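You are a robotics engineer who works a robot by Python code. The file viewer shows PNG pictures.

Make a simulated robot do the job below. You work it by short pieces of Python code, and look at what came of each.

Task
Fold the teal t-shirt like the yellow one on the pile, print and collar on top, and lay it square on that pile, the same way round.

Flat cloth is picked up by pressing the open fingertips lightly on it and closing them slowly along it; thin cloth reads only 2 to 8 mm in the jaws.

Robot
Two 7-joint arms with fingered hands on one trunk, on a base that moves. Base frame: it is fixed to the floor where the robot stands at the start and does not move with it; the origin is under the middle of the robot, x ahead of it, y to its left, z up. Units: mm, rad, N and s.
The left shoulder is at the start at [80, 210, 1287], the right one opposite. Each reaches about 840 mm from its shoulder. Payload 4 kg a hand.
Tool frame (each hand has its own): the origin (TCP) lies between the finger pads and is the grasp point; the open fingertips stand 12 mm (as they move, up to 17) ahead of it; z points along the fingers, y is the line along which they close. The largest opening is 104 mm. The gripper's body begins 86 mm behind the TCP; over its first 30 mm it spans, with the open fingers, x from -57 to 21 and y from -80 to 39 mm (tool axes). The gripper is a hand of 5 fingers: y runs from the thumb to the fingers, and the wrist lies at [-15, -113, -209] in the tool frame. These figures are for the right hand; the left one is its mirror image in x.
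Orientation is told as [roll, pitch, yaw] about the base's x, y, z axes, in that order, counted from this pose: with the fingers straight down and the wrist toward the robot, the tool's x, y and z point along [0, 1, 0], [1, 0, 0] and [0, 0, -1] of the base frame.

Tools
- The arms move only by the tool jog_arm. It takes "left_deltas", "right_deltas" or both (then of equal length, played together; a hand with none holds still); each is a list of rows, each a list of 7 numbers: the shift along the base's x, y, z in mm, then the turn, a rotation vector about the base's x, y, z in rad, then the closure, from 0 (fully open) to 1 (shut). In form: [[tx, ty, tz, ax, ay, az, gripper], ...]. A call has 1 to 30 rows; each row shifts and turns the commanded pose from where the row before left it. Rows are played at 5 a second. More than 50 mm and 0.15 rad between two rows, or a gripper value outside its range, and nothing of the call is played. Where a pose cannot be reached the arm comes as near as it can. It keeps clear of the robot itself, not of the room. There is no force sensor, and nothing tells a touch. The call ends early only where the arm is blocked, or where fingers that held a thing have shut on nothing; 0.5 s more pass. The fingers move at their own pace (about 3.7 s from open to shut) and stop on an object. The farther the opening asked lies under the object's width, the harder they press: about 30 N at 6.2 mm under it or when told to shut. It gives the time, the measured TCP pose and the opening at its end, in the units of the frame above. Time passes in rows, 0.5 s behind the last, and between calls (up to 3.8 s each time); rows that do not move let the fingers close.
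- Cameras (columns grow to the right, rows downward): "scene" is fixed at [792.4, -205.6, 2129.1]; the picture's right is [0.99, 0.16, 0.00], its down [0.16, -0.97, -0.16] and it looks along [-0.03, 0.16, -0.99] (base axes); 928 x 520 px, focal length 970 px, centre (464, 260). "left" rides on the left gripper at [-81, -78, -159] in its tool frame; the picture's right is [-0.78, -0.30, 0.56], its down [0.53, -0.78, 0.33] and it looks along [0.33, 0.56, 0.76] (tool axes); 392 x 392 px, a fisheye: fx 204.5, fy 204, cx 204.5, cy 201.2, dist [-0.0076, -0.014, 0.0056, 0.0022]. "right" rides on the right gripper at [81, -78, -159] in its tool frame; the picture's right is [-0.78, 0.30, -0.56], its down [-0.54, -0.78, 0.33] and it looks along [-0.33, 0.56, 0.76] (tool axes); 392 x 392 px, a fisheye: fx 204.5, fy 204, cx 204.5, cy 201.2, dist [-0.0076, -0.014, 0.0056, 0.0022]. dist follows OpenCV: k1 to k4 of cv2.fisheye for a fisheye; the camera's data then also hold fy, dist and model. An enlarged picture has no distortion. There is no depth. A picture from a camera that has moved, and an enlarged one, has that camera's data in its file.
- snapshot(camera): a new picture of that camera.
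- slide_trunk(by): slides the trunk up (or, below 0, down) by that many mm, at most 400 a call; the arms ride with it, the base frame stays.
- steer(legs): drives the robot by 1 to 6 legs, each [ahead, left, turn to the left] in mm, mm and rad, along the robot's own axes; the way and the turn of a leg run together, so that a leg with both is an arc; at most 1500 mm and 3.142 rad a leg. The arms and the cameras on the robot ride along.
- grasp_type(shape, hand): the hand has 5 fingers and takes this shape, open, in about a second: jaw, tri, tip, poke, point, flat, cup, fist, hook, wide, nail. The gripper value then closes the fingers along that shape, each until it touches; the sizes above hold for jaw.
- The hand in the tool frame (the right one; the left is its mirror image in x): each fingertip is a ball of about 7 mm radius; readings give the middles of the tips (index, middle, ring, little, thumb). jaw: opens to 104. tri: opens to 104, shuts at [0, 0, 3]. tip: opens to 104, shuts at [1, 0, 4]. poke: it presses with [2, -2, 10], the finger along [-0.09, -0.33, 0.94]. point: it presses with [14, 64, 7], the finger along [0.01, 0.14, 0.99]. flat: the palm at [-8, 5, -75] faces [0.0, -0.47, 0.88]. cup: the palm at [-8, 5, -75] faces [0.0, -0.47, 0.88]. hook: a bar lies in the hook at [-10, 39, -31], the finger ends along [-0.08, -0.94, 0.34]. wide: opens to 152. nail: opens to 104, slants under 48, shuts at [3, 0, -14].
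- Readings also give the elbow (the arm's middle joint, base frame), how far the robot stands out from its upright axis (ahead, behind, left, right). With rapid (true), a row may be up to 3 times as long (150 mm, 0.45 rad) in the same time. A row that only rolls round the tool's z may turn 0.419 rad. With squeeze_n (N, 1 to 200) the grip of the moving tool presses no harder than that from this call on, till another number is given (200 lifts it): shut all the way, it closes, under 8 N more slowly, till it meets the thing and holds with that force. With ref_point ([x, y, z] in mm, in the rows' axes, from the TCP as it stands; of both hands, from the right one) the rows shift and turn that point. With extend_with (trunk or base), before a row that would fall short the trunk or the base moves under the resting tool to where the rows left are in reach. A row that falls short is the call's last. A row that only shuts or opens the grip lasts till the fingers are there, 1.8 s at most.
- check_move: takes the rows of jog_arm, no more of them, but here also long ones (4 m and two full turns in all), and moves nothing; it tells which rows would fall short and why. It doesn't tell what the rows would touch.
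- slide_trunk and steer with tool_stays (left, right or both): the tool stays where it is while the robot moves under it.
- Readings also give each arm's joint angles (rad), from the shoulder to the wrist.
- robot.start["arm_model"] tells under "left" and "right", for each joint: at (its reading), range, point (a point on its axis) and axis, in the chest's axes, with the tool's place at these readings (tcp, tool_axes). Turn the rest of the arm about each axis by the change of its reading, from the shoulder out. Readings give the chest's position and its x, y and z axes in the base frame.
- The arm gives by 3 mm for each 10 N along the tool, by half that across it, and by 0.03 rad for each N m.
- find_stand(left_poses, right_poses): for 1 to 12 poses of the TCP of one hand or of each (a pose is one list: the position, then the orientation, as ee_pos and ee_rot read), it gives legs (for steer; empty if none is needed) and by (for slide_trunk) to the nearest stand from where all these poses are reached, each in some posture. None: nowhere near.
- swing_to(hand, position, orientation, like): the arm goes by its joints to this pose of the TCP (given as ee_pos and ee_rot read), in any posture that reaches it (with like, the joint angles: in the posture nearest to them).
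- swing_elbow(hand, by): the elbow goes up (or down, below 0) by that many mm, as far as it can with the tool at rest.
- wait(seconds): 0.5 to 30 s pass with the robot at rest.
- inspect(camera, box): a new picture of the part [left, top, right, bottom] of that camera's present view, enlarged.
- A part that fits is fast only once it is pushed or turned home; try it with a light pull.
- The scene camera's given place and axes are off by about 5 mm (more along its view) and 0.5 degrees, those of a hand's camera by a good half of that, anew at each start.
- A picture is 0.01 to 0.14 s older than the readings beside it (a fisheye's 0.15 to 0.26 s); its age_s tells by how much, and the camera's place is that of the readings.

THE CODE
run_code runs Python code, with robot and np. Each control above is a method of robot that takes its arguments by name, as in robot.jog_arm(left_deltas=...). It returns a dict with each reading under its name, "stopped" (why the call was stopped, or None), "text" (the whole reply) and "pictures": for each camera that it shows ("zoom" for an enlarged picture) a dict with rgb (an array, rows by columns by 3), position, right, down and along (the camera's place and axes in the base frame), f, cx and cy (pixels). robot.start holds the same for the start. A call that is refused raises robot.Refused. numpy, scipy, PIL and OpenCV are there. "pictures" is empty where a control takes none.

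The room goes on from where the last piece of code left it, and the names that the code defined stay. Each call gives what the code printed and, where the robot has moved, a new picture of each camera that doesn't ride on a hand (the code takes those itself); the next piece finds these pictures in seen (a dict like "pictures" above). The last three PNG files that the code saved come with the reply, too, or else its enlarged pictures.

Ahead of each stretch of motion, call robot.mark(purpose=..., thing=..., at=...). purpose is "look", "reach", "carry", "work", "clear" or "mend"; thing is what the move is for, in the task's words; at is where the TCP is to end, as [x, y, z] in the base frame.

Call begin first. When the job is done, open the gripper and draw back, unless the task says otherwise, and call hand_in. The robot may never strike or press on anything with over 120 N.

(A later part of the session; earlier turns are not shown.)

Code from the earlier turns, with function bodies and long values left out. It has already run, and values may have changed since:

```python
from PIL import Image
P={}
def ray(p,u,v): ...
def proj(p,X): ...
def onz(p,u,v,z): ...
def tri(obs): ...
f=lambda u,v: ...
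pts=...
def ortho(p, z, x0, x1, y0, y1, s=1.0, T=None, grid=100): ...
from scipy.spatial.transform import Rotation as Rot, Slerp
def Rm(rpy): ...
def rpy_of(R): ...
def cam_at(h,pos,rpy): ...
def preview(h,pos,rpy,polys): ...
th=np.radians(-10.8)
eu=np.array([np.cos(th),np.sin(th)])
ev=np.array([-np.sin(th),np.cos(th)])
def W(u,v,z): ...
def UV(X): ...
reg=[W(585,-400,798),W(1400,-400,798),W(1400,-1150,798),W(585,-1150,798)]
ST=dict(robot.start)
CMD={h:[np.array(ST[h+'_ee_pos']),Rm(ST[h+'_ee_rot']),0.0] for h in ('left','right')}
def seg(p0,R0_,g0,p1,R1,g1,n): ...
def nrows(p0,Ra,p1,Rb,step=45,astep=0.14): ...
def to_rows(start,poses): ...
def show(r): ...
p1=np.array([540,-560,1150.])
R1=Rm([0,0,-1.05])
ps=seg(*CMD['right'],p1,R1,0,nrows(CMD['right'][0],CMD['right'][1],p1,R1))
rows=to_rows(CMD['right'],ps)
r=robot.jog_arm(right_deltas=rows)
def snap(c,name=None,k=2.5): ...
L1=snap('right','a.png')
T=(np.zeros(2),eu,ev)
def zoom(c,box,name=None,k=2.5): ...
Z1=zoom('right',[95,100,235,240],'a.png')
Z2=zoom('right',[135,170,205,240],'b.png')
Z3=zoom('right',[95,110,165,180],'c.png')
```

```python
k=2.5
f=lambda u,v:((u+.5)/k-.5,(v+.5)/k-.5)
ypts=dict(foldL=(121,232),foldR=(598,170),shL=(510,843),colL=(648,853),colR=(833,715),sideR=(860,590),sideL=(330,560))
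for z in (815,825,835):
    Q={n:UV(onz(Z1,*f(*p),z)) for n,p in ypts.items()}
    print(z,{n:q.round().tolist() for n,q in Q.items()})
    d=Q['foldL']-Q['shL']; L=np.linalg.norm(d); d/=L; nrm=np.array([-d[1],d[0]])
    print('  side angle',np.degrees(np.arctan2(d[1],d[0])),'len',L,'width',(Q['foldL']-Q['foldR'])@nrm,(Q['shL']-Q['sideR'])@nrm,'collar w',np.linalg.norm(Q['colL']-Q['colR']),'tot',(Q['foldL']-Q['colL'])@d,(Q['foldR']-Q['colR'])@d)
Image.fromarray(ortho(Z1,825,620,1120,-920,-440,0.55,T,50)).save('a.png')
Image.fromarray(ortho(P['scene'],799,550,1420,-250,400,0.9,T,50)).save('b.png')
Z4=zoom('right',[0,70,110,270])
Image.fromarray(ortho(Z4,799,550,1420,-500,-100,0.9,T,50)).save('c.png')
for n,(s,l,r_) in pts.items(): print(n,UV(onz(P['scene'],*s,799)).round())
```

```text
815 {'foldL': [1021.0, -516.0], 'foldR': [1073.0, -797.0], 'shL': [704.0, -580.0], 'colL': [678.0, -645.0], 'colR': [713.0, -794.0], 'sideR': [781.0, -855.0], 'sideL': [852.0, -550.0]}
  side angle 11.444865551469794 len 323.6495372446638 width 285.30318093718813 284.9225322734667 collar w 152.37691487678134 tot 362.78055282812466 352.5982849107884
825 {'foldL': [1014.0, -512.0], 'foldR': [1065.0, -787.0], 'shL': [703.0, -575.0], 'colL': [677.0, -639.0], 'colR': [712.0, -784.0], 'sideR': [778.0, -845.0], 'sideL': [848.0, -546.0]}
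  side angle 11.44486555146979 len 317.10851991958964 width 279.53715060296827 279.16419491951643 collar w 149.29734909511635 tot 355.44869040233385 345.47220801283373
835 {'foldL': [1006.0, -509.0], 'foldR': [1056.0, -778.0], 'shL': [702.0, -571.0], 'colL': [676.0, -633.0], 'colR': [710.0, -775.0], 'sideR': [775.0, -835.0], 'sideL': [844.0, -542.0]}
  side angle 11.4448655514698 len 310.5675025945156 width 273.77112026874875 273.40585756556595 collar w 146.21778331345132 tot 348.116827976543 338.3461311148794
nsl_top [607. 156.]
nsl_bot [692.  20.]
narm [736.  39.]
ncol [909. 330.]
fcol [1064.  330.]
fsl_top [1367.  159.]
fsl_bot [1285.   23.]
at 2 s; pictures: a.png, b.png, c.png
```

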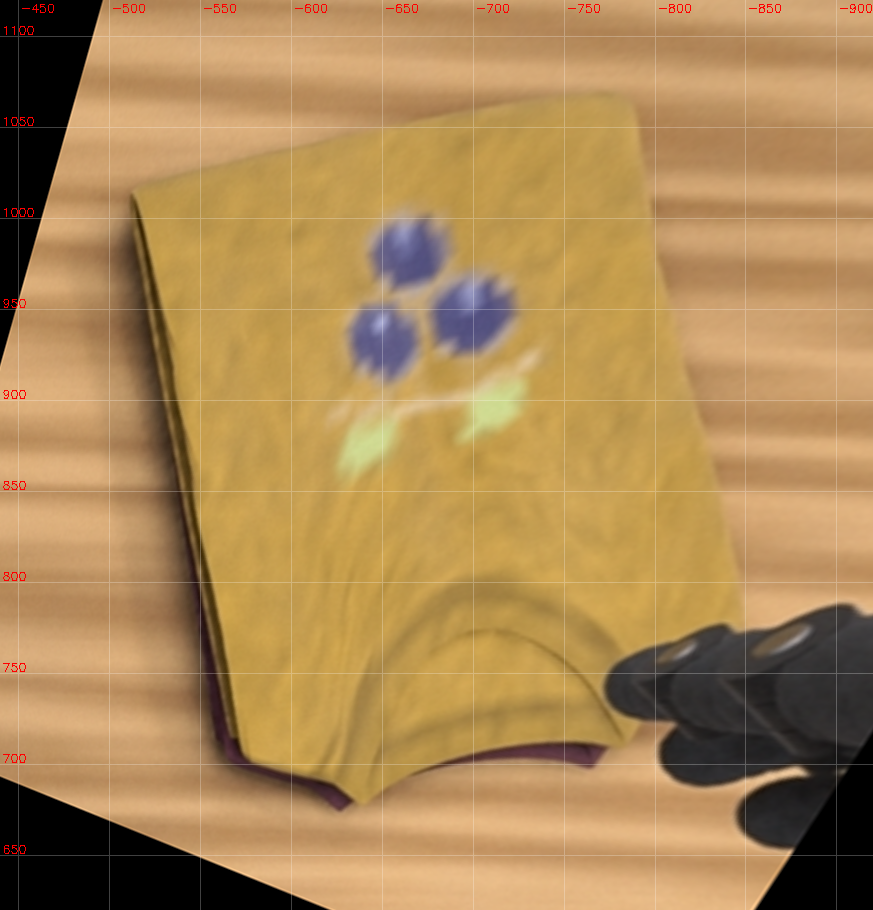

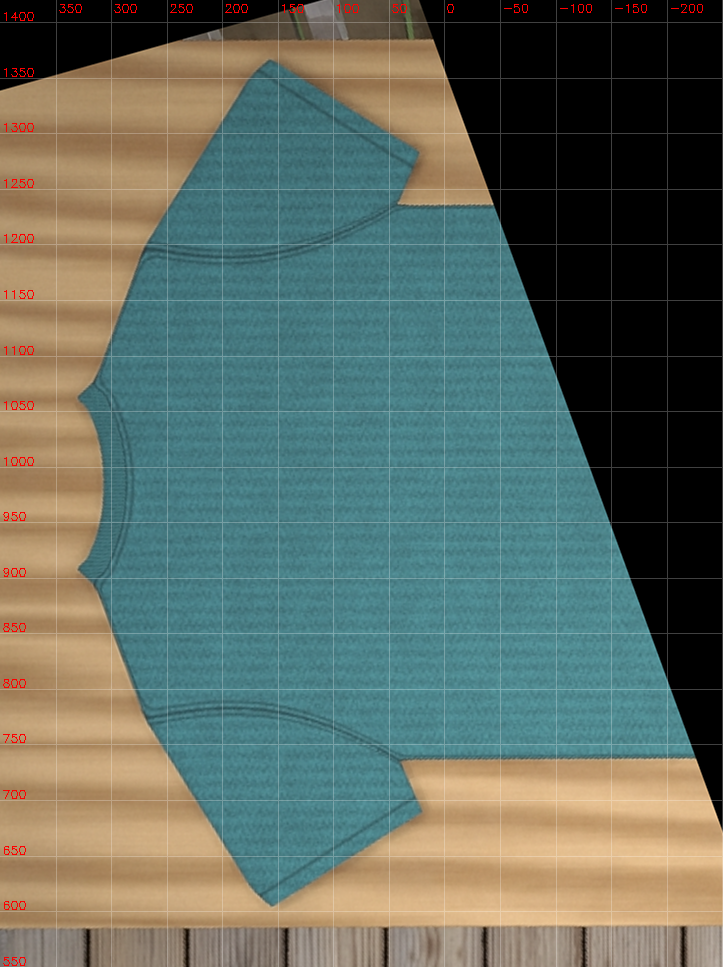

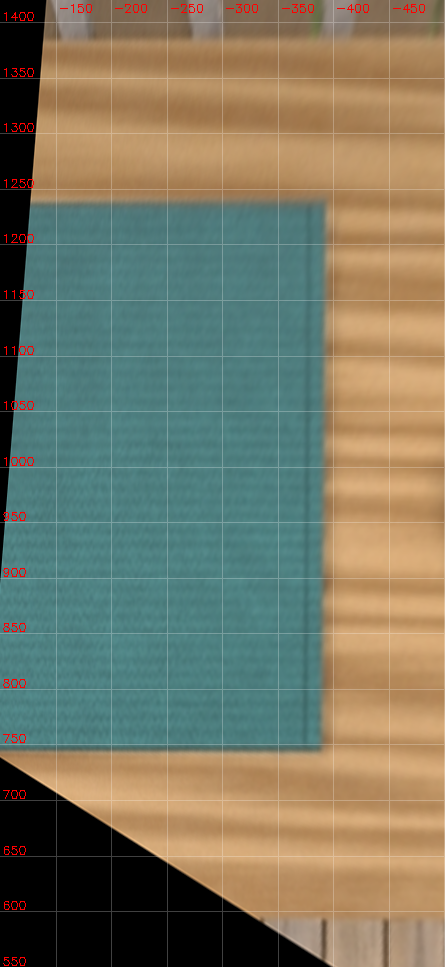

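```python
def pose(u,v,z,rpy=(0,0,0)): return [*map(float,W(u,v,z)),rpy[0],rpy[1],rpy[2]+float(th)]
for name,lp,rp in [
 ('far',[pose(1330,110,805),pose(900,110,815)],[pose(1220,-360,805),pose(1020,-360,815)]),
 ('far-150',[pose(1180,110,805),pose(750,110,815)],[pose(1070,-360,805),pose(870,-360,815)]),
 ('near',[pose(640,110,805),pose(1060,110,815)],[pose(750,-360,805),pose(950,-360,815)])]:
    r=robot.find_stand(left_poses=lp,right_poses=rp); print(name,r['text'])
```

```text
far legs: [[600.0, -150.0, 0.0], [0.0, 0.0, -0.262]]
by: -100.0
far-150 legs: [[600.0, -75.0, 0.0]]
by: -100.0
near legs: [[525.0, -75.0, 0.0]]
by: 0.0
at 2 s; pictures: scene
```

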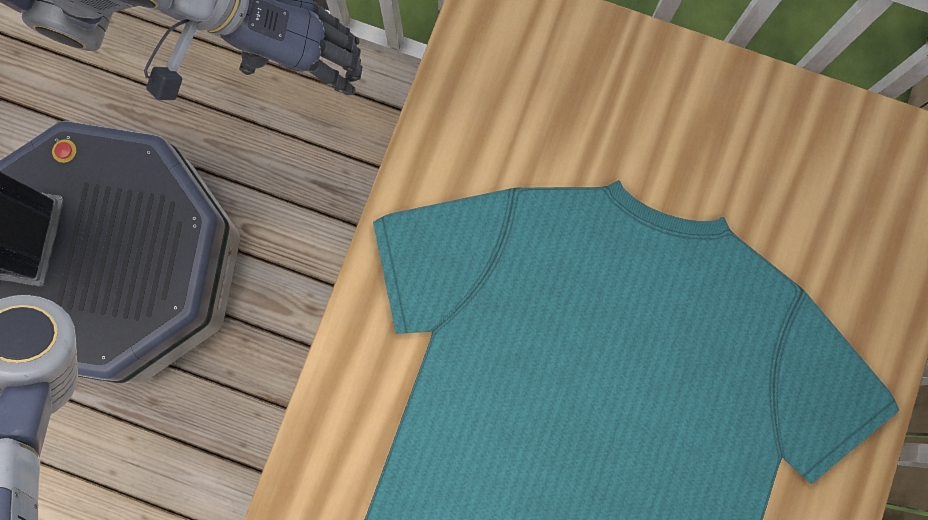

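```python
from scipy.optimize import least_squares
AM=robot.start['arm_model']
def rotax(a,t):
    a=np.asarray(a,float); a=a/np.linalg.norm(a); K=np.array([[0,-a[2],a[1]],[a[2],0,-a[0]],[-a[1],a[0],0]])
    return np.eye(3)+np.sin(t)*K+(1-np.cos(t))*K@K
def fk(h,q,allp=False):
    m=AM[h]; R=np.eye(3); t=np.zeros(3); pts=[]
    for i in range(7):
        p=np.array(m['point'][i]); pts.append(R@p+t)
        Ri=rotax(m['axis'][i],q[i]-m['at'][i])
        t=R@(p-Ri@p)+t; R=R@Ri
    out=(R@np.array(m['tcp'])+t, R@np.array(m['tool_axes']).T)
    return (*out,np.array(pts)) if allp else out
def ik(h,pos,R,q0,stand,w=0.5):
    # stand=(u,v,heading rel. table, chest z)
    c=W(stand[0],stand[1],stand[3]); Rc=rotax([0,0,1],th+stand[2])
    pl=Rc.T@(pos-c); Rl=Rc.T@R
    rg=np.array(AM[h]['range']); lo,hi=rg[:,0]+0.04,rg[:,1]-0.04
    def res(q):
        p,Q=fk(h,q); return np.r_[p-pl,200*Rot.from_matrix(Q@Rl.T).as_rotvec(),w*(q-q0)]
    s=least_squares(res,np.clip(q0,lo+1e-3,hi-1e-3),bounds=(lo,hi))
    return s.x,np.linalg.norm(s.fun[:6])
def RT(roll=0,pitch=0,yaw=0): return rotax([0,0,1],th)@Rm([roll,pitch,yaw])
print(fk('right',ST['right_joint angles'])[0]+np.array(ST['chest position']),ST['right_ee_pos'])
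qL=np.array(ST['left_joint angles']); qR=np.array(ST['right_joint angles'])
for cz in (1287,1237,1187,1137):
    for pitch in (0,-0.5):
        ok=[]
        for d in range(150,950,25):
            q,e=ik('left',W(d,160,805),RT(0,pitch,0),qL,(0,0,0,cz))
            if e<1: ok.append(d)
        print(cz,pitch,min(ok),max(ok))
```

```text
[ 536.66070114 -564.27328342 1154.35434708] [539.3, -563.4, 1150.4]
1287 0 150 700
1287 -0.5 150 750
1237 0 150 725
1237 -0.5 150 775
1187 0 150 750
1187 -0.5 150 800
1137 0 275 775
1137 -0.5 150 825
at 2 s; pictures: none, as the robot has not moved
```

```python
def leg_to(u,v,hd):
    x,y,h0=ST['robot x, y, heading']
    ax=np.array(ST['chest axes'][0]); 
    tgt=W(u,v,0)[:2]; d=tgt-np.array([x,y]); c,s=np.cos(h0),np.sin(h0)
    dl=np.array([c*d[0]+s*d[1],-s*d[0]+c*d[1]]); t=th+hd-h0
    if abs(t)<1e-4: return [float(dl[0]),float(dl[1]),0.0]
    V=np.array([[np.sin(t),-(1-np.cos(t))],[1-np.cos(t),np.sin(t)]])/t
    a=np.linalg.solve(V,dl); return [float(a[0]),float(a[1]),float(t)]
def sync(r=None):
    if r is not None: ST.update(r)
    for h in ('left','right'):
        CMD[h][0]=np.array(ST[h+'_ee_pos']); CMD[h][1]=Rm(ST[h+'_ee_rot'])
def st(r=None):
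    r=r or ST
    print('stopped',r.get('stopped'),'clock',r.get('clock'))
    for h in ('left','right'):
        p=np.array(r[h+'_ee_pos']); e=np.array(r[h+'_elbow'])
        rp=rpy_of(rotax([0,0,1],-th)@Rm(r[h+'_ee_rot']))
        print(h,'uvz',UV(p).round(1),p[2],'rpy',rp.round(3),'gap',r[h+'_finger_gap'],'elbow',UV(e).round(),e[2],'q',r[h+'_joint angles'])
        print('    tips',r[h+'_fingertips'])
    b=r['robot x, y, heading']; print('base uv',UV(np.array(b[:2])).round(1),'hd',round(b[2]-th,3),'chest z',r['chest position'][2],'out',r['stands out'])
lg=leg_to(200,-125,0); print(lg)
robot.mark(purpose="reach",thing="the teal t-shirt's near sleeve and hem corner",at=W(742,16,1070).tolist())
r=robot.steer(legs=[lg]); sync(r); st()
L2=snap('left','a.png'); R2=snap('right','b.png')
```

```text
[187.13195045459383, -144.6325161684467, -0.1884955592153876]
stopped None clock 4.7
left uvz [744.  17.] 1069.9 rpy [0.002 0.002 0.001] gap 103.8 elbow [452.  73.] 1039.0 q [-0.08, 0.672, -0.089, 1.77, -0.047, -1.801, 0.143]
    tips [[-6.9, 57.9, 2.8], [10.7, 58.8, 4.9], [27.4, 59.0, 0.2], [43.1, 56.4, -18.9], [0.5, -58.7, 2.0]]
right uvz [ 743.1 -686.5] 1149.2 rpy [-0.002 -0.    -1.048] gap 103.8 elbow [ 576. -342.] 1225.0 q [0.082, 1.401, 1.012, 1.21, -1.117, -1.368, -0.094]
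    tips [[6.0, 58.2, 3.1], [-11.1, 59.4, 3.6], [-28.0, 59.3, -0.2], [-43.3, 57.0, -19.1], [0.6, -58.9, 2.5]]
base uv [ 205.7 -125.7] hd 0.002 chest z 1286.1 out [620.0, 270.0, 280.0, 640.0]
at 5 s; pictures: scene, a.png, b.png
```

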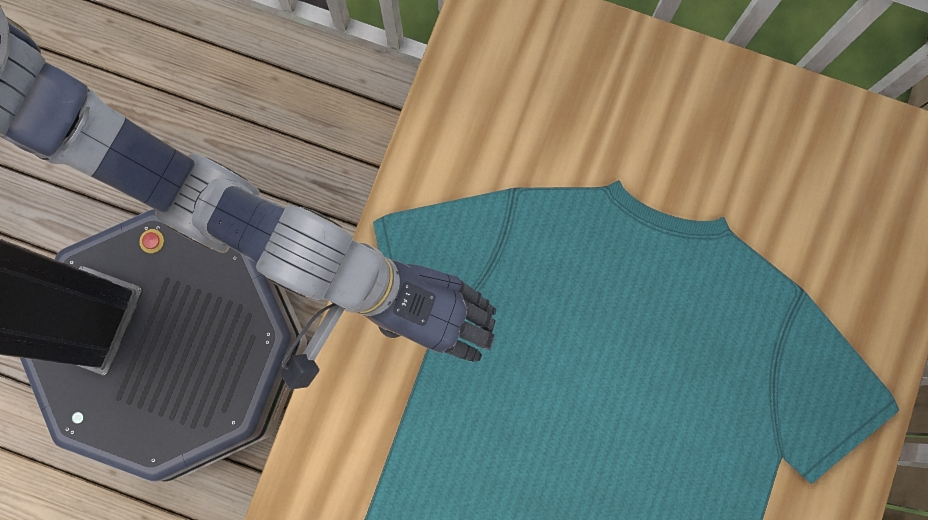

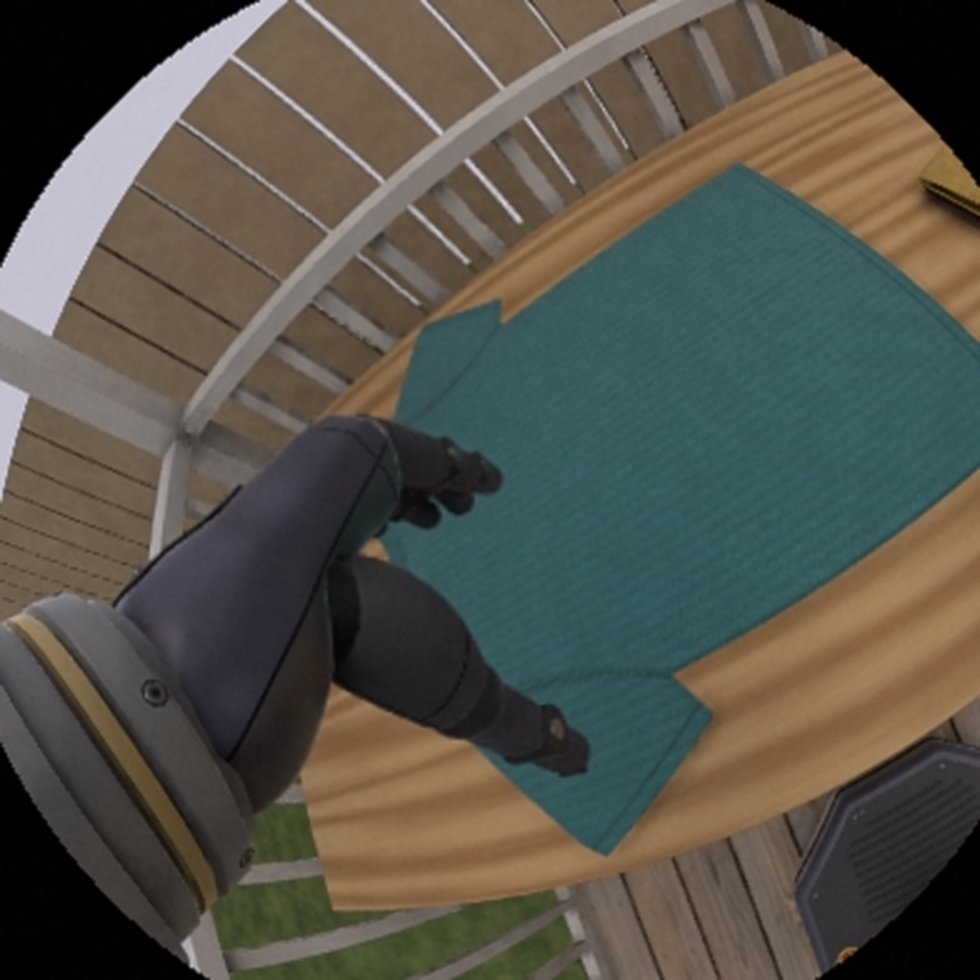

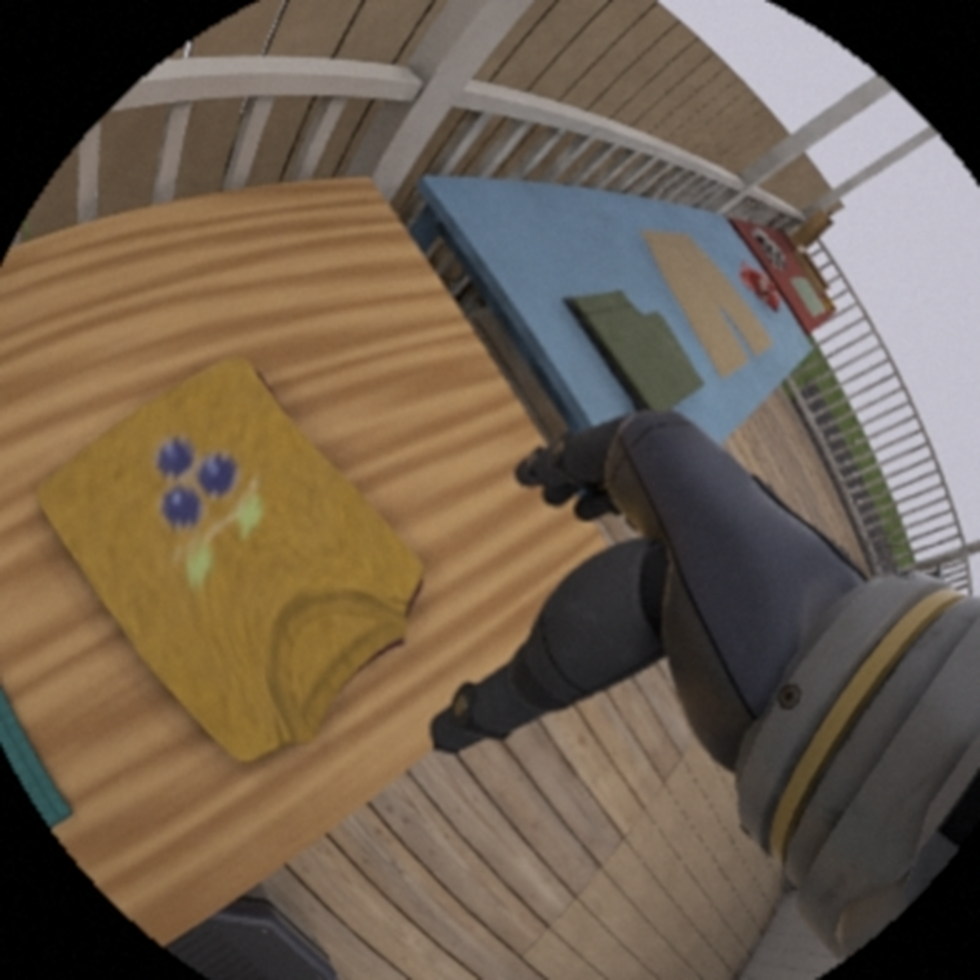

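```python
ZL=[zoom('left',b) for b in ([190,250,300,360],[150,100,260,210],[250,40,360,150],[290,130,392,232],[260,190,370,300])]
ZP=zoom('left',[345,45,392,100],'c.png')
ZR=zoom('right',[0,130,190,320],'a.png')
ZR2=zoom('right',[0,260,90,350])
ZR3=zoom('right',[70,210,190,330])
ZR4=zoom('right',[5,130,125,250])
Image.fromarray(np.vstack([np.hstack([z['rgb'] for z in ZL[:3]]),np.hstack([z['rgb'] for z in ZL[3:]]+[ZR2['rgb']])])).save('b.png')
```

```text
at 5 s; pictures: c.png, a.png, b.png
```

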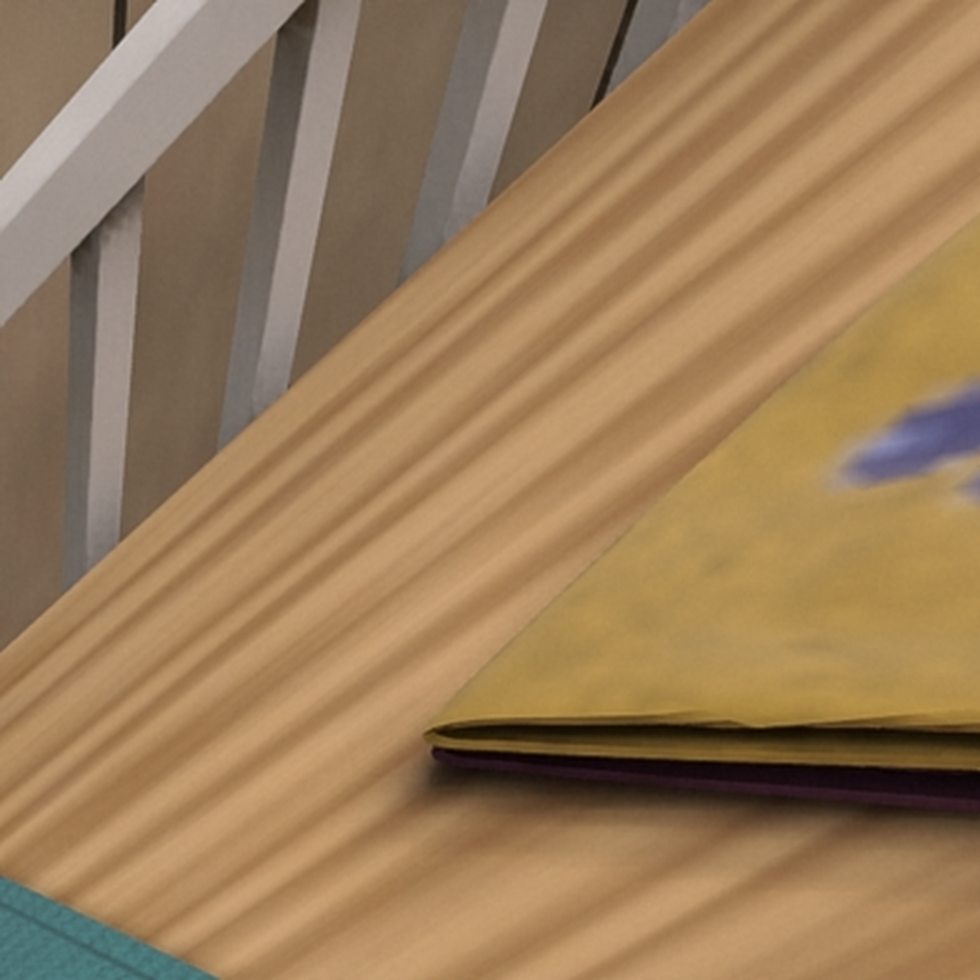

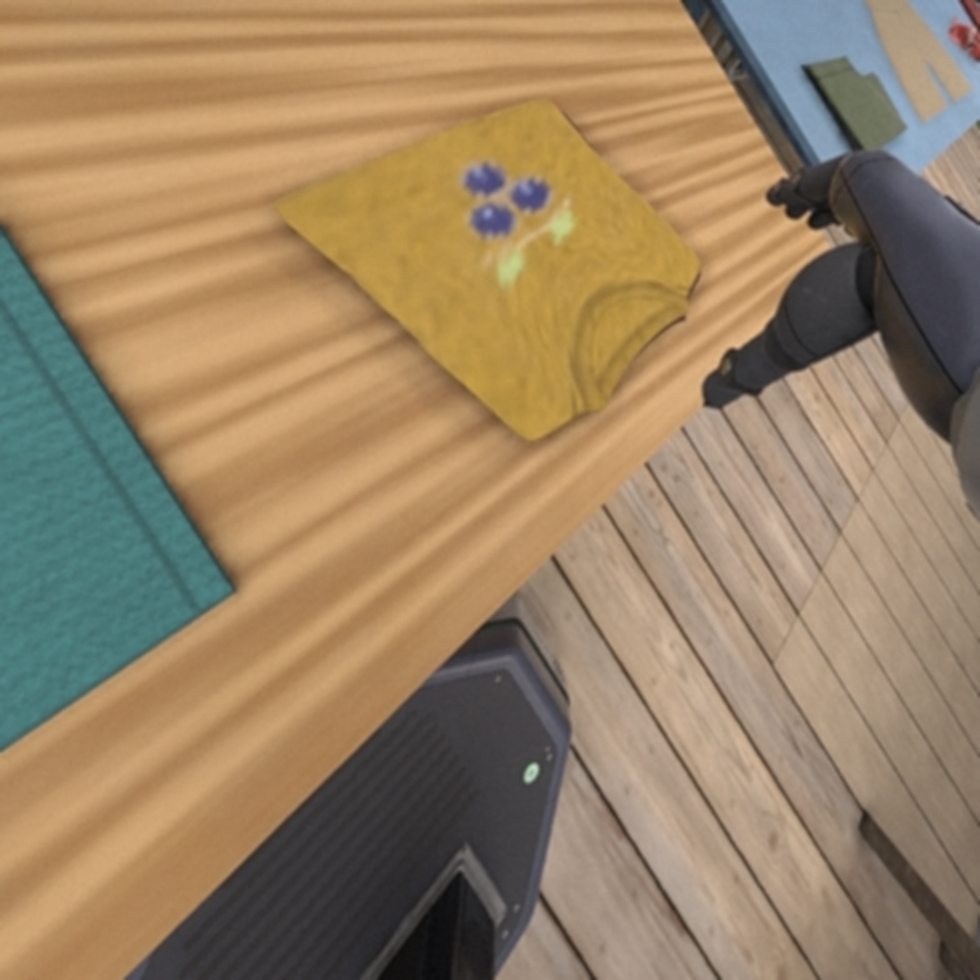

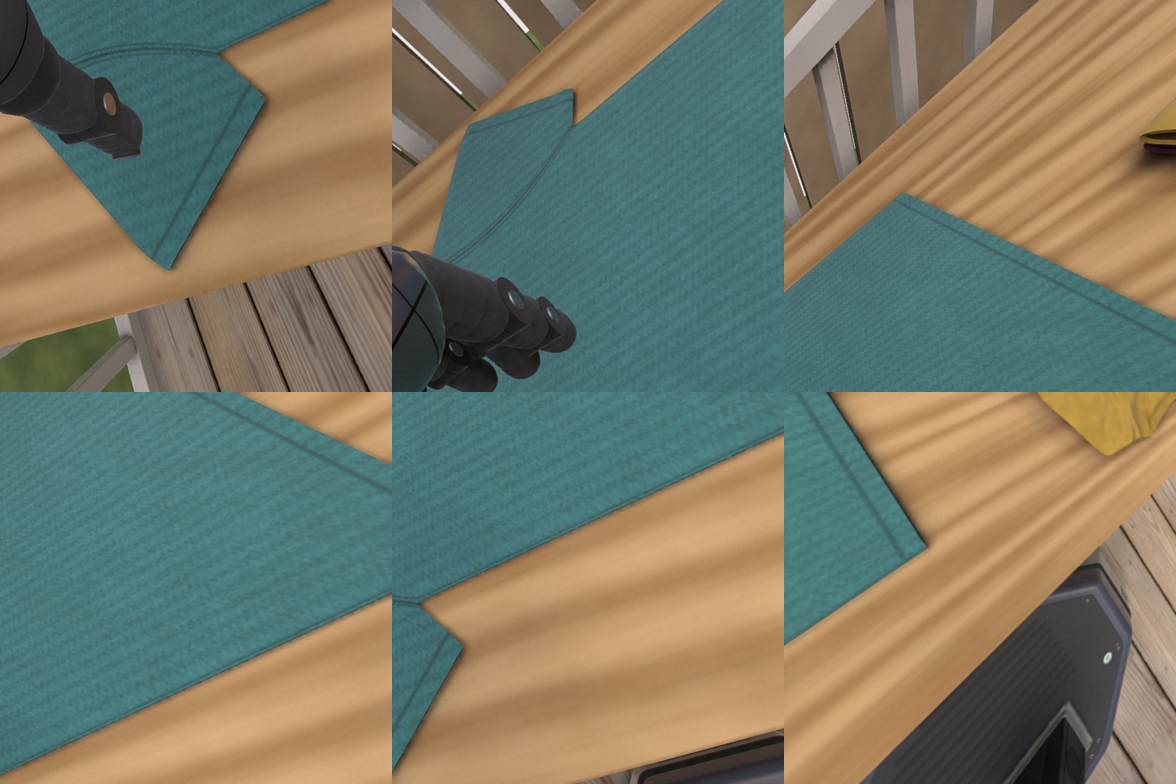

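```python
from scipy import ndimage as ndi
def contour_pts(p,step=3):
    im=p['rgb'].astype(float); im=ndi.gaussian_filter(im,(0.6,0.6,0))
    s=(im[...,1]-im[...,0])/(im.sum(-1)+1)   # teal >0.1, wood <-0.07
    teal=s>0.07; wood=(s<-0.06)&(im[...,0]>90)
    lab,n=ndi.label(teal); 
    if n==0: return np.zeros((0,2))
    sz=ndi.sum(teal,lab,range(1,n+1)); teal=np.isin(lab,1+np.where(sz>800)[0])
    near=ndi.binary_dilation(teal,iterations=3)&ndi.binary_dilation(wood,iterations=3)
    d=im[...,1]-im[...,0]
    out=[]
    lvl=0.0
    a=d[:,:-1]-lvl;b=d[:,1:]-lvl; r,c=np.where((a*b<0)&near[:,:-1]); out.append(np.c_[c+a[r,c]/(a[r,c]-b[r,c]),r])
    a=d[:-1]-lvl;b=d[1:]-lvl; r,c=np.where((a*b<0)&near[:-1]); out.append(np.c_[c,r+a[r,c]/(a[r,c]-b[r,c])])
    o=np.concatenate(out); return o[::step]+0.5*0
def corr(p,cam,E):
    e=E[cam]; B=np.stack([p['right'],p['down'],p['along']],1)
    B2=B@Rot.from_rotvec(e[3:]).as_matrix(); q=dict(p)
    q.update(position=p['position']+B@e[:3],right=B2[:,0],down=B2[:,1],along=B2[:,2]); return q
views=[('scene',P['scene']),('left',P['left']),('right',P['right']),('right',L1),('left',L2),('right',Z4),('right',ZR2)]+[('left',z) for z in ZL]
CP=[contour_pts(p) for c,p in views]
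print([len(c) for c in CP])
def poly(s):
    uc,ang,hw,vh,va,sbu,sbv,stu,stv,shu,shv,cbu,cbv=s
    half=[(hw,vh),(hw,va),(sbu,sbv),(stu,stv),(shu,shv),(cbu,cbv)]
    A=np.array([(-a,b) for a,b in half[::-1]]+half,float)
    c,s_=np.cos(ang),np.sin(ang)
    return np.c_[uc+c*A[:,0]-s_*A[:,1],s_*A[:,0]+c*A[:,1]]
def sdist(Q,pl):
    a=pl[:-1];b=pl[1:];d=b-a;L=np.linalg.norm(d,axis=1);d=d/L[:,None]
    rel=Q[:,None]-a[None]; t=np.clip((rel*d).sum(-1),0,L); D=np.linalg.norm(rel-t[...,None]*d,axis=-1)
    i=D.argmin(1); n=np.arange(len(Q)); sg=np.sign(d[i,0]*rel[n,i,1]-d[i,1]*rel[n,i,0]); return D[n,i]*sg
s0=np.array([986.5,0,249.5,-390,39,296,21,380,158,212,268,92,313.])
E0={c:np.zeros(6) for c in ('scene','left','right')}
keep=[]
for (c,p),cp in zip(views,CP):
    Q=UV(onz(p,cp[:,0],cp[:,1],799)); d=sdist(Q,poly(s0)); keep.append(cp[(abs(d)<25)&~((Q[:,1]>290)&(abs(Q[:,0]-986)<110))])
def resid(x):
    E={'scene':x[14:20],'left':x[20:26],'right':x[26:32]}; out=[]
    for (c,p),cp in zip(views,keep):
        q=corr(p,c,E); X=onz(q,cp[:,0],cp[:,1],x[13]); rng=np.linalg.norm(X-q['position'],axis=1)
        sig=np.maximum(1.0,0.5*rng/p['f']*rng/(q['position'][2]-x[13]))*np.sqrt(max(1,len(cp)/25))
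        out.append(sdist(UV(X),poly(x[:13]))/sig)
    out+= [x[14:17]/[5,5,8],x[17:20]/0.008,x[20:23]/2.5,x[23:26]/0.005,x[26:29]/2.5,x[29:32]/0.005]
    return np.concatenate(out)
sol=least_squares(resid,np.r_[s0,799,np.zeros(18)],x_scale='jac',loss='soft_l1')
x=sol.x; cov=np.linalg.inv(sol.jac.T@sol.jac); sd=np.sqrt(np.diag(cov))
print(x[:14].round(3),sd[:14].round(2)); print(x[14:].reshape(3,6).round(4),sol.cost)
E={'scene':x[14:20],'left':x[20:26],'right':x[26:32]}
for (c,p),cp in zip(views,keep):
    d=sdist(UV(onz(corr(p,c,E),cp[:,0],cp[:,1],x[13])),poly(x[:13])); print(c,len(d),d.mean().round(2),d.std().round(2))
print(poly(x[:13]).round(1))
```

```text
[507, 218, 190, 114, 294, 215, 165, 239, 207, 206, 267, 267]
[ 9.83918e+02 -9.00000e-03  2.46614e+02 -3.92308e+02  2.20250e+01
  2.94597e+02  2.06100e+00  3.81160e+02  1.40354e+02  2.16143e+02
  2.45454e+02 -5.43787e+02  5.29667e+02  8.06076e+02] [2.90000000e+00 0.00000000e+00 7.00000000e-01 2.32000000e+00
 2.64000000e+00 9.30000000e-01 2.58000000e+00 1.07000000e+00
 2.73000000e+00 4.49000000e+00 3.85000000e+00 1.85783537e+08
 6.94828288e+07 2.48000000e+00]
[[-1.74010e+00  3.73360e+00  3.85490e+00 -9.30000e-03 -2.20000e-03
   1.16000e-02]
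 [ 1.25351e+01 -8.76920e+00 -5.35300e-01  5.80000e-03  7.80000e-03
   2.20000e-03]
 [ 3.66130e+00  1.23075e+01 -3.09400e-01  5.90000e-03  3.10000e-03
   1.00000e-02]] 71.78766485149673
scene 438 -0.01 0.6
left 195 0.53 1.39
right 174 -1.38 3.47
right 114 0.46 1.17
left 281 -0.14 1.86
right 215 0.34 1.51
right 165 -0.17 0.66
left 238 -0.2 0.7
left 207 0.18 0.97
left 206 -0.27 0.54
left 267 -0.08 0.22
left 267 -0.23 0.33
[[ 1.5323e+03  5.2490e+02]
 [ 7.6990e+02  2.4730e+02]
 [ 6.0400e+02  1.4370e+02]
 [ 6.8940e+02  4.6000e+00]
 [ 7.3750e+02  2.4200e+01]
 [ 7.3390e+02 -3.9010e+02]
 [ 1.2271e+03 -3.9440e+02]
 [ 1.2307e+03  1.9900e+01]
 [ 1.2785e+03 -5.0000e-01]
 [ 1.3663e+03  1.3700e+02]
 [ 1.2022e+03  2.4360e+02]
 [ 4.4480e+02  5.3440e+02]]
at 5 s; pictures: none, as the robot has not moved
```

```python
for (c,p),cp in zip(views,keep):
    Q=UV(onz(p,cp[:,0]+.5*0,cp[:,1],799))
    def rs(a):
        return np.r_[sdist(Q+a[:2],poly(s0)),a*0.01]
    s=least_squares(rs,np.zeros(2),loss='soft_l1'); print(c,p.get('model'),len(Q),s.x.round(1),np.std(s.fun).round(2))
Image.fromarray(ortho(L2,799,550,1420,-450,400,0.9,T,50)).save('a.png')
Image.fromarray(ortho(ZL[0],799,550,850,-50,300,0.4,T,50)).save('b.png')
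Image.fromarray(ortho(ZR,799,550,1150,-950,-300,0.7,T,50)).save('c.png')
```

```text
scene None 438 [-0.3 -2.6] 1.66
left fisheye 195 [-1.4 -5.2] 4.03
right fisheye 174 [-4.4  4.9] 4.65
right fisheye 114 [-7.6 -0.3] 2.27
left fisheye 281 [ -0.6 -11.5] 4.39
right None 215 [-6.7  1.2] 2.13
right None 165 [-2.4 -3.3] 0.11
left None 238 [ 6.3 -8.2] 2.94
left None 207 [-6.1 -6.7] 3.63
left None 206 [ -4.6 -11. ] 0.28
left None 267 [  1.7 -11.1] 0.07
left None 267 [ 2.  -2.2] 0.94
at 5 s; pictures: a.png, b.png, c.png
```

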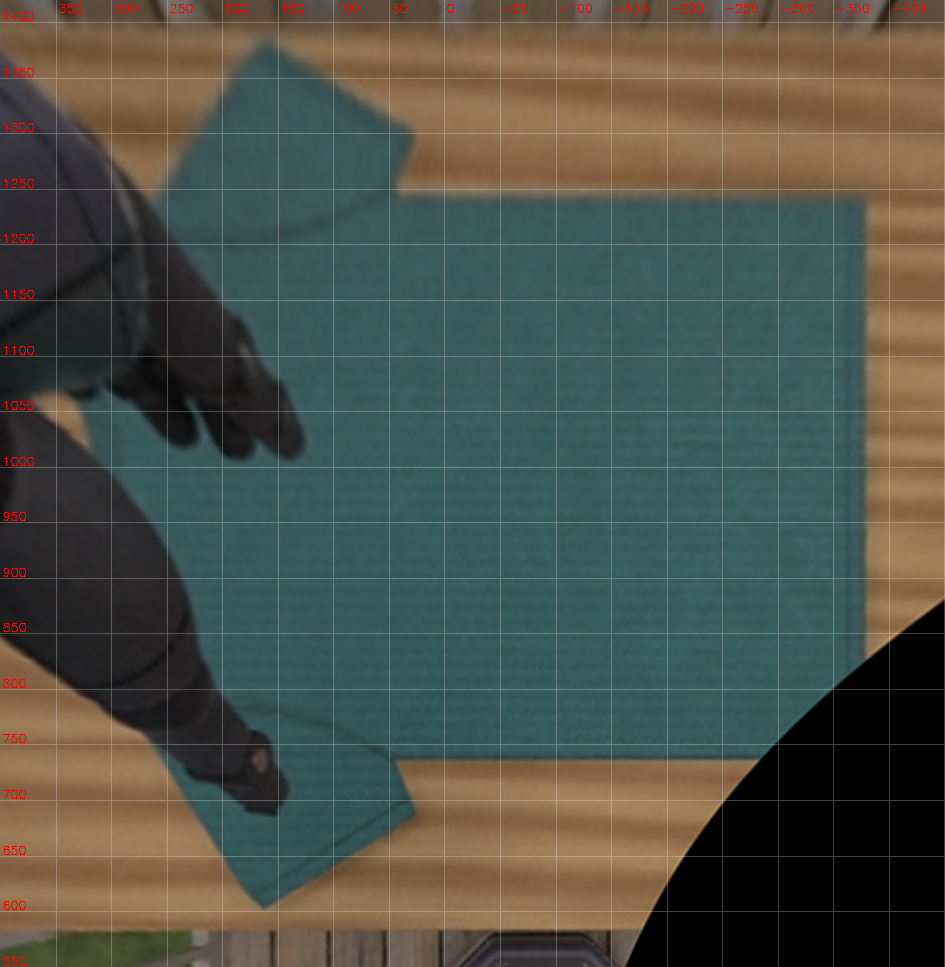

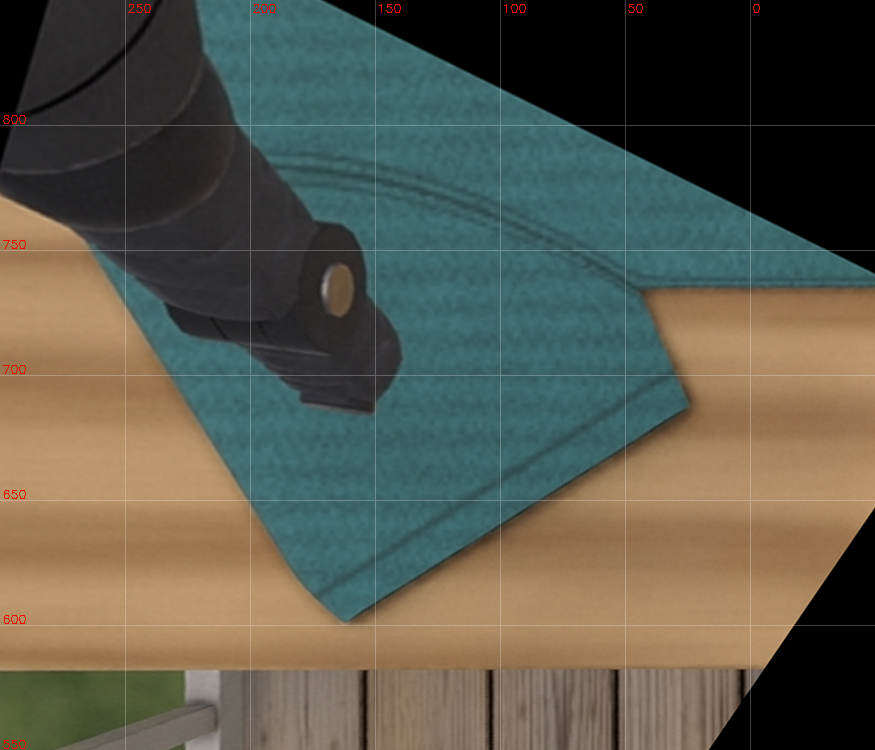

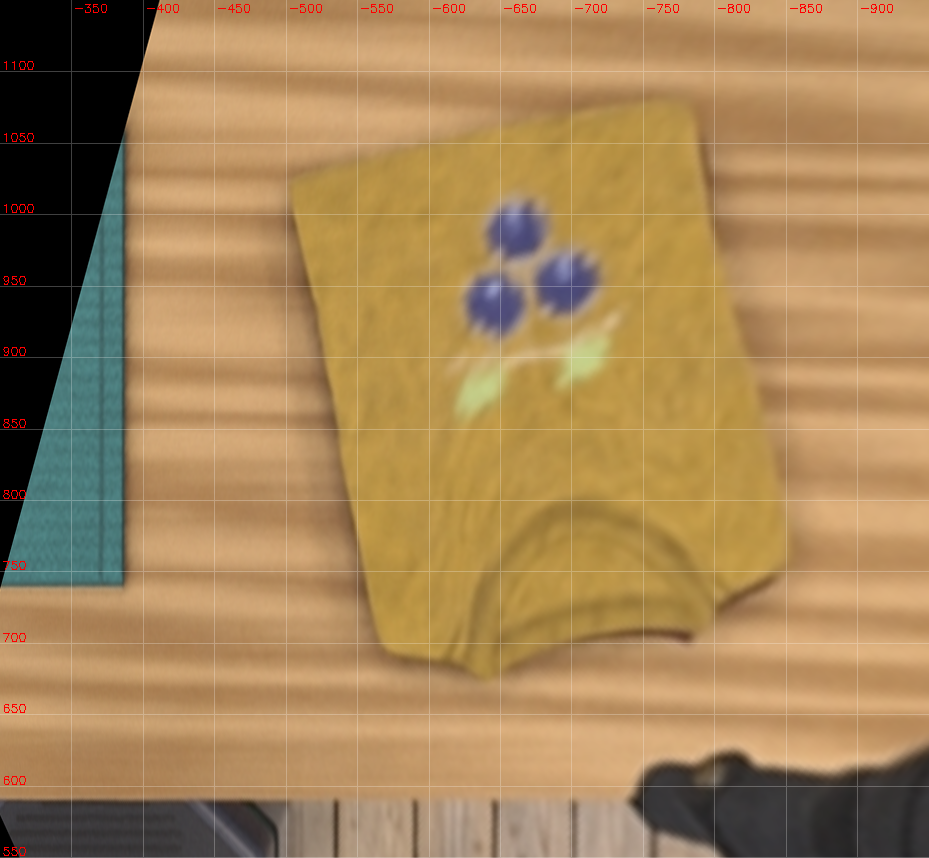

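```python
keep=[]
for (c,p),cp in zip(views,CP):
    Q=UV(onz(p,cp[:,0],cp[:,1],800)); d=sdist(Q,poly(s0)); keep.append(cp[(abs(d)<20)&(Q[:,1]<250)])
PO={'foldL':[('right',Z1,f(121,232)),('right',ZR,f(275,208)),('left',ZP,f(424,736))],
    'colL':[('right',Z1,f(648,853)),('right',ZR,f(600,411))],
    'b1':[('right',Z1,f(461,293)),('right',ZR,f(484,179))],
    'b2':[('right',Z1,f(545,351)),('right',ZR,f(530,194))],
    'b3':[('right',Z1,f(471,378)),('right',ZR,f(492,219))]}
def resid(x):
    E={'scene':x[14:20],'left':x[20:26],'right':x[26:32]}; out=[]
    for (c,p),cp in zip(views,keep):
        q=corr(p,c,E); X=onz(q,cp[:,0],cp[:,1],x[13]); rng=np.linalg.norm(X-q['position'],axis=1)
        sig=np.maximum(1.2,0.7*rng/p['f']*rng/(q['position'][2]-x[13]))*np.sqrt(max(1,len(cp)/12))
        out.append(sdist(UV(X),poly(x[:13]))/sig)
    for n,o in PO.items():
        X,rs=tri([(corr(p,c,E),*uv) for c,p,uv in o]); out.append(np.array(rs)/1.5)
    out+= [x[14:17]/[5,5,8],x[17:20]/0.007,x[20:23]/2,x[23:26]/0.004,x[26:29]/2,x[29:32]/0.004,(x[9:13]-s0[9:13])/5]
    return np.concatenate(out)
sol=least_squares(resid,np.r_[s0,799,np.zeros(18)],x_scale='jac')
x=sol.x; cov=np.linalg.inv(sol.jac.T@sol.jac); sd=np.sqrt(np.diag(cov))
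np.set_printoptions(suppress=True,linewidth=150)
print(x[:14].round(3),sd[:14].round(2)); print(x[14:].reshape(3,6).round(4),sol.cost)
E={'scene':x[14:20],'left':x[20:26],'right':x[26:32]}
for (c,p),cp in zip(views,keep):
    d=sdist(UV(onz(corr(p,c,E),cp[:,0],cp[:,1],x[13])),poly(x[:13])); print(c,len(d),d.mean().round(2),d.std().round(2))
print(poly(x[:13]).round(1))
for n,o in PO.items():
    X,rs=tri([(corr(p,c,E),*uv) for c,p,uv in o]); print(n,UV(X).round(1),X[2].round(1),np.round(rs,1))
```

```text
[ 986.11    -0.004  248.285 -383.808   34.052  296.507   13.899  383.394  152.818  210.014  264.928   92.     313.     803.956] [2.18 0.   0.8  1.62 2.13 1.22 1.96 1.33 2.11 4.37 3.31 5.   5.   1.75]
[[-0.6425  1.3534 -1.1033 -0.0033 -0.0002  0.006 ]
 [ 3.745  -4.0958  2.2629  0.0034  0.0073 -0.0015]
 [ 0.1207  4.1876 -4.9132  0.0037 -0.0012 -0.0035]] 50.74012716619265
scene 349 -0.01 0.62
left 165 0.43 1.36
right 156 1.95 4.05
right 114 1.28 2.02
left 277 -0.21 1.92
right 215 1.45 2.1
right 165 -0.56 1.05
left 230 -0.26 0.7
left 201 0.05 1.1
left 206 -0.33 0.68
left 267 -0.15 0.24
left 267 -0.28 0.34
[[ 895.2  313.3]
 [ 777.   265.7]
 [ 603.3  154.2]
 [ 689.7   14.9]
 [ 737.9   34.9]
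 [ 736.5 -382.9]
 [1233.  -384.7]
 [1234.5   33.2]
 [1282.7   12.9]
 [1370.   151.5]
 [1197.1  264.2]
 [1079.2  312.7]]
foldL [1004.9 -502.6] 831.9 [3.1 3.6 2.6]
colL [ 675.8 -628.3] 836.9 [2.4 2.4]
b1 [ 968.8 -648.6] 843.5 [0.1 0.1]
b2 [ 933.7 -680.5] 846.2 [0.8 0.8]
b3 [ 922.1 -635.2] 842.9 [0.3 0.3]
at 5 s; pictures: none, as the robot has not moved
```

```python
from scipy.interpolate import PchipInterpolator, CubicSpline
RZ=rotax([0,0,1],th)
def tpose(h):
    p,R,g=CMD[h]; return np.r_[UV(p),p[2],rpy_of(RZ.T@R),g]
def poses_from(A):  # rows of [u,v,z,roll,pitch,yaw,g] in table axes
    return [(W(*a[:3]),RT(*a[3:6]),float(a[6])) for a in A]
def spline(wps,n,ease=True,ts=None):
    A=np.array(wps,float)
    if ts is None:
        d=np.linalg.norm(np.diff(A[:,:3],axis=0),axis=1)+150*np.linalg.norm(np.diff(A[:,3:6],axis=0),axis=1)+1e-3
        ts=np.r_[0,np.cumsum(d)]/d.sum()
    s=np.arange(1,n+1)/n
    if ease: s=0.45*s+0.55*(3*s**2-2*s**3)
    return PchipInterpolator(ts,A,axis=0)(s)
def mk(L=None,R=None):
    kw={}
    for h,A in (('left',L),('right',R)):
        if A is not None: kw[h+'_deltas']=to_rows(CMD[h],poses_from(A))
    return kw
def chk(L=None,R=None):
    kw=mk(L,R)
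    for k_,v in kw.items():
        v=np.array(v); print(k_,len(v),'max step',np.linalg.norm(v[:,:3],axis=1).max().round(1),np.linalg.norm(v[:,3:6],axis=1).max().round(3))
    r=robot.check_move(**kw); print(r['text']); return r
def go(L=None,R=None,quiet=False,**extra):
    kw=mk(L,R); r=robot.jog_arm(**kw,**extra); ST.update(r)
    for h,A in (('left',L),('right',R)):
        if A is not None: CMD[h]=list(poses_from(A[-1:])[0])
    if not quiet:
        st(r)
        for h in ('left','right'):
            d=np.array(r[h+'_ee_pos'])-CMD[h][0]; print(h,'meas-cmd',UV(d).round(1),d[2].round(1))
    if r['stopped']: print(r['text'])
    return r
robot.mark(purpose="reach",thing="the teal t-shirt's near sleeve and hem corner",at=W(640,149,850).tolist())
r=robot.steer(legs=[leg_to(325,-115,0)]); sync(r)
r=robot.slide_trunk(by=-100); sync(r); st()
```

```text
stopped None clock 8.5
left uvz [863.4  27.2] 970.9 rpy [0.    0.002 0.   ] gap 103.8 elbow [573.  83.] 939.0 q [-0.082, 0.674, -0.089, 1.77, -0.047, -1.801, 0.143]
    tips [[-6.9, 57.9, 2.8], [10.7, 58.8, 4.9], [27.4, 59.0, 0.2], [43.1, 56.4, -18.9], [0.5, -58.7, 2.0]]
right uvz [ 861.4 -676.4] 1050.3 rpy [ 0.    -0.002 -1.049] gap 103.8 elbow [ 697. -332.] 1125.0 q [0.084, 1.4, 1.009, 1.206, -1.114, -1.37, -0.093]
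    tips [[6.0, 58.2, 3.1], [-11.1, 59.4, 3.6], [-28.0, 59.3, -0.2], [-43.3, 57.0, -19.1], [0.6, -58.9, 2.5]]
base uv [ 322.5 -112.5] hd 0.0 chest z 1186.3 out [620.0, 270.0, 280.0, 640.0]
at 8 s; pictures: scene
```

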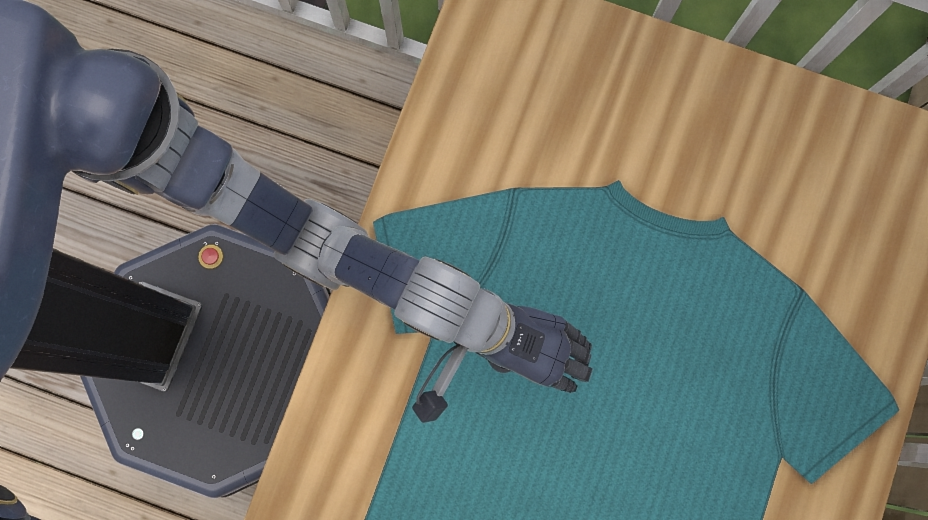

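```python
G0=0.58
aL=tpose('left'); aR=tpose('right')
AL=spline([aL,[700,125,910,0,0,0,0.4],[640,149,842,0,0,0,G0]],14)
AR=spline([aR,[790,-420,930,0,0,-0.25,0.4],[772,-358,842,0,0,0,G0]],14)
AL[:,6]=AR[:,6]=G0
r=chk(AL,AR)
if 'every row is in reach' in r['text']:
    r=go(AL,AR)
    L3=snap('left'); R3=snap('right')
    ZL3=zoom('left',[150,170,300,320],'a.png'); ZR3b=zoom('right',[100,170,250,320],'b.png')
```

```text
left_deltas 14 max step 26.0 0.0
right_deltas 14 max step 35.7 0.096
every row is in reach
left fingertips at the last pose, as now bent (base frame): [[712.0, 11.0, 839.0], [716.0, 27.0, 838.0], [721.0, 44.0, 842.0], [720.0, 59.0, 861.0], [598.0, 39.0, 839.0]]
right fingertips at the last pose, as now bent (base frame): [[749.0, -500.0, 839.0], [747.0, -517.0, 838.0], [743.0, -534.0, 842.0], [739.0, -548.0, 861.0], [633.0, -484.0, 840.0]]
stopped None clock 12.4
left uvz [640.4 150. ] 841.7 rpy [0.    0.002 0.   ] gap 44.0 elbow [281.  58.] 913.0 q [0.276, -0.368, 0.183, 2.346, 0.323, -1.386, -0.389]
    tips [[-6.2, 28.9, 4.0], [11.6, 28.5, 3.3], [27.7, 30.3, -0.1], [44.0, 31.1, -12.0], [-0.6, -29.3, 3.1]]
right uvz [ 771.4 -357.2] 842.7 rpy [-0.003  0.002 -0.002] gap 43.7 elbow [ 480. -148.] 956.0 q [-1.049, 0.691, 1.648, 1.997, -0.248, -1.407, -0.827]
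    tips [[6.0, 28.9, 4.2], [-10.1, 29.6, 3.7], [-27.3, 30.0, 0.5], [-43.7, 31.6, -11.9], [0.6, -29.5, 2.8]]
base uv [ 322.5 -112.6] hd 0.0 chest z 1186.1 out [510.0, 270.0, 330.0, 310.0]
left meas-cmd [0.4 1. ] -0.3
right meas-cmd [-0.6  0.8] 0.7
at 12 s; pictures: scene, a.png, b.png
```

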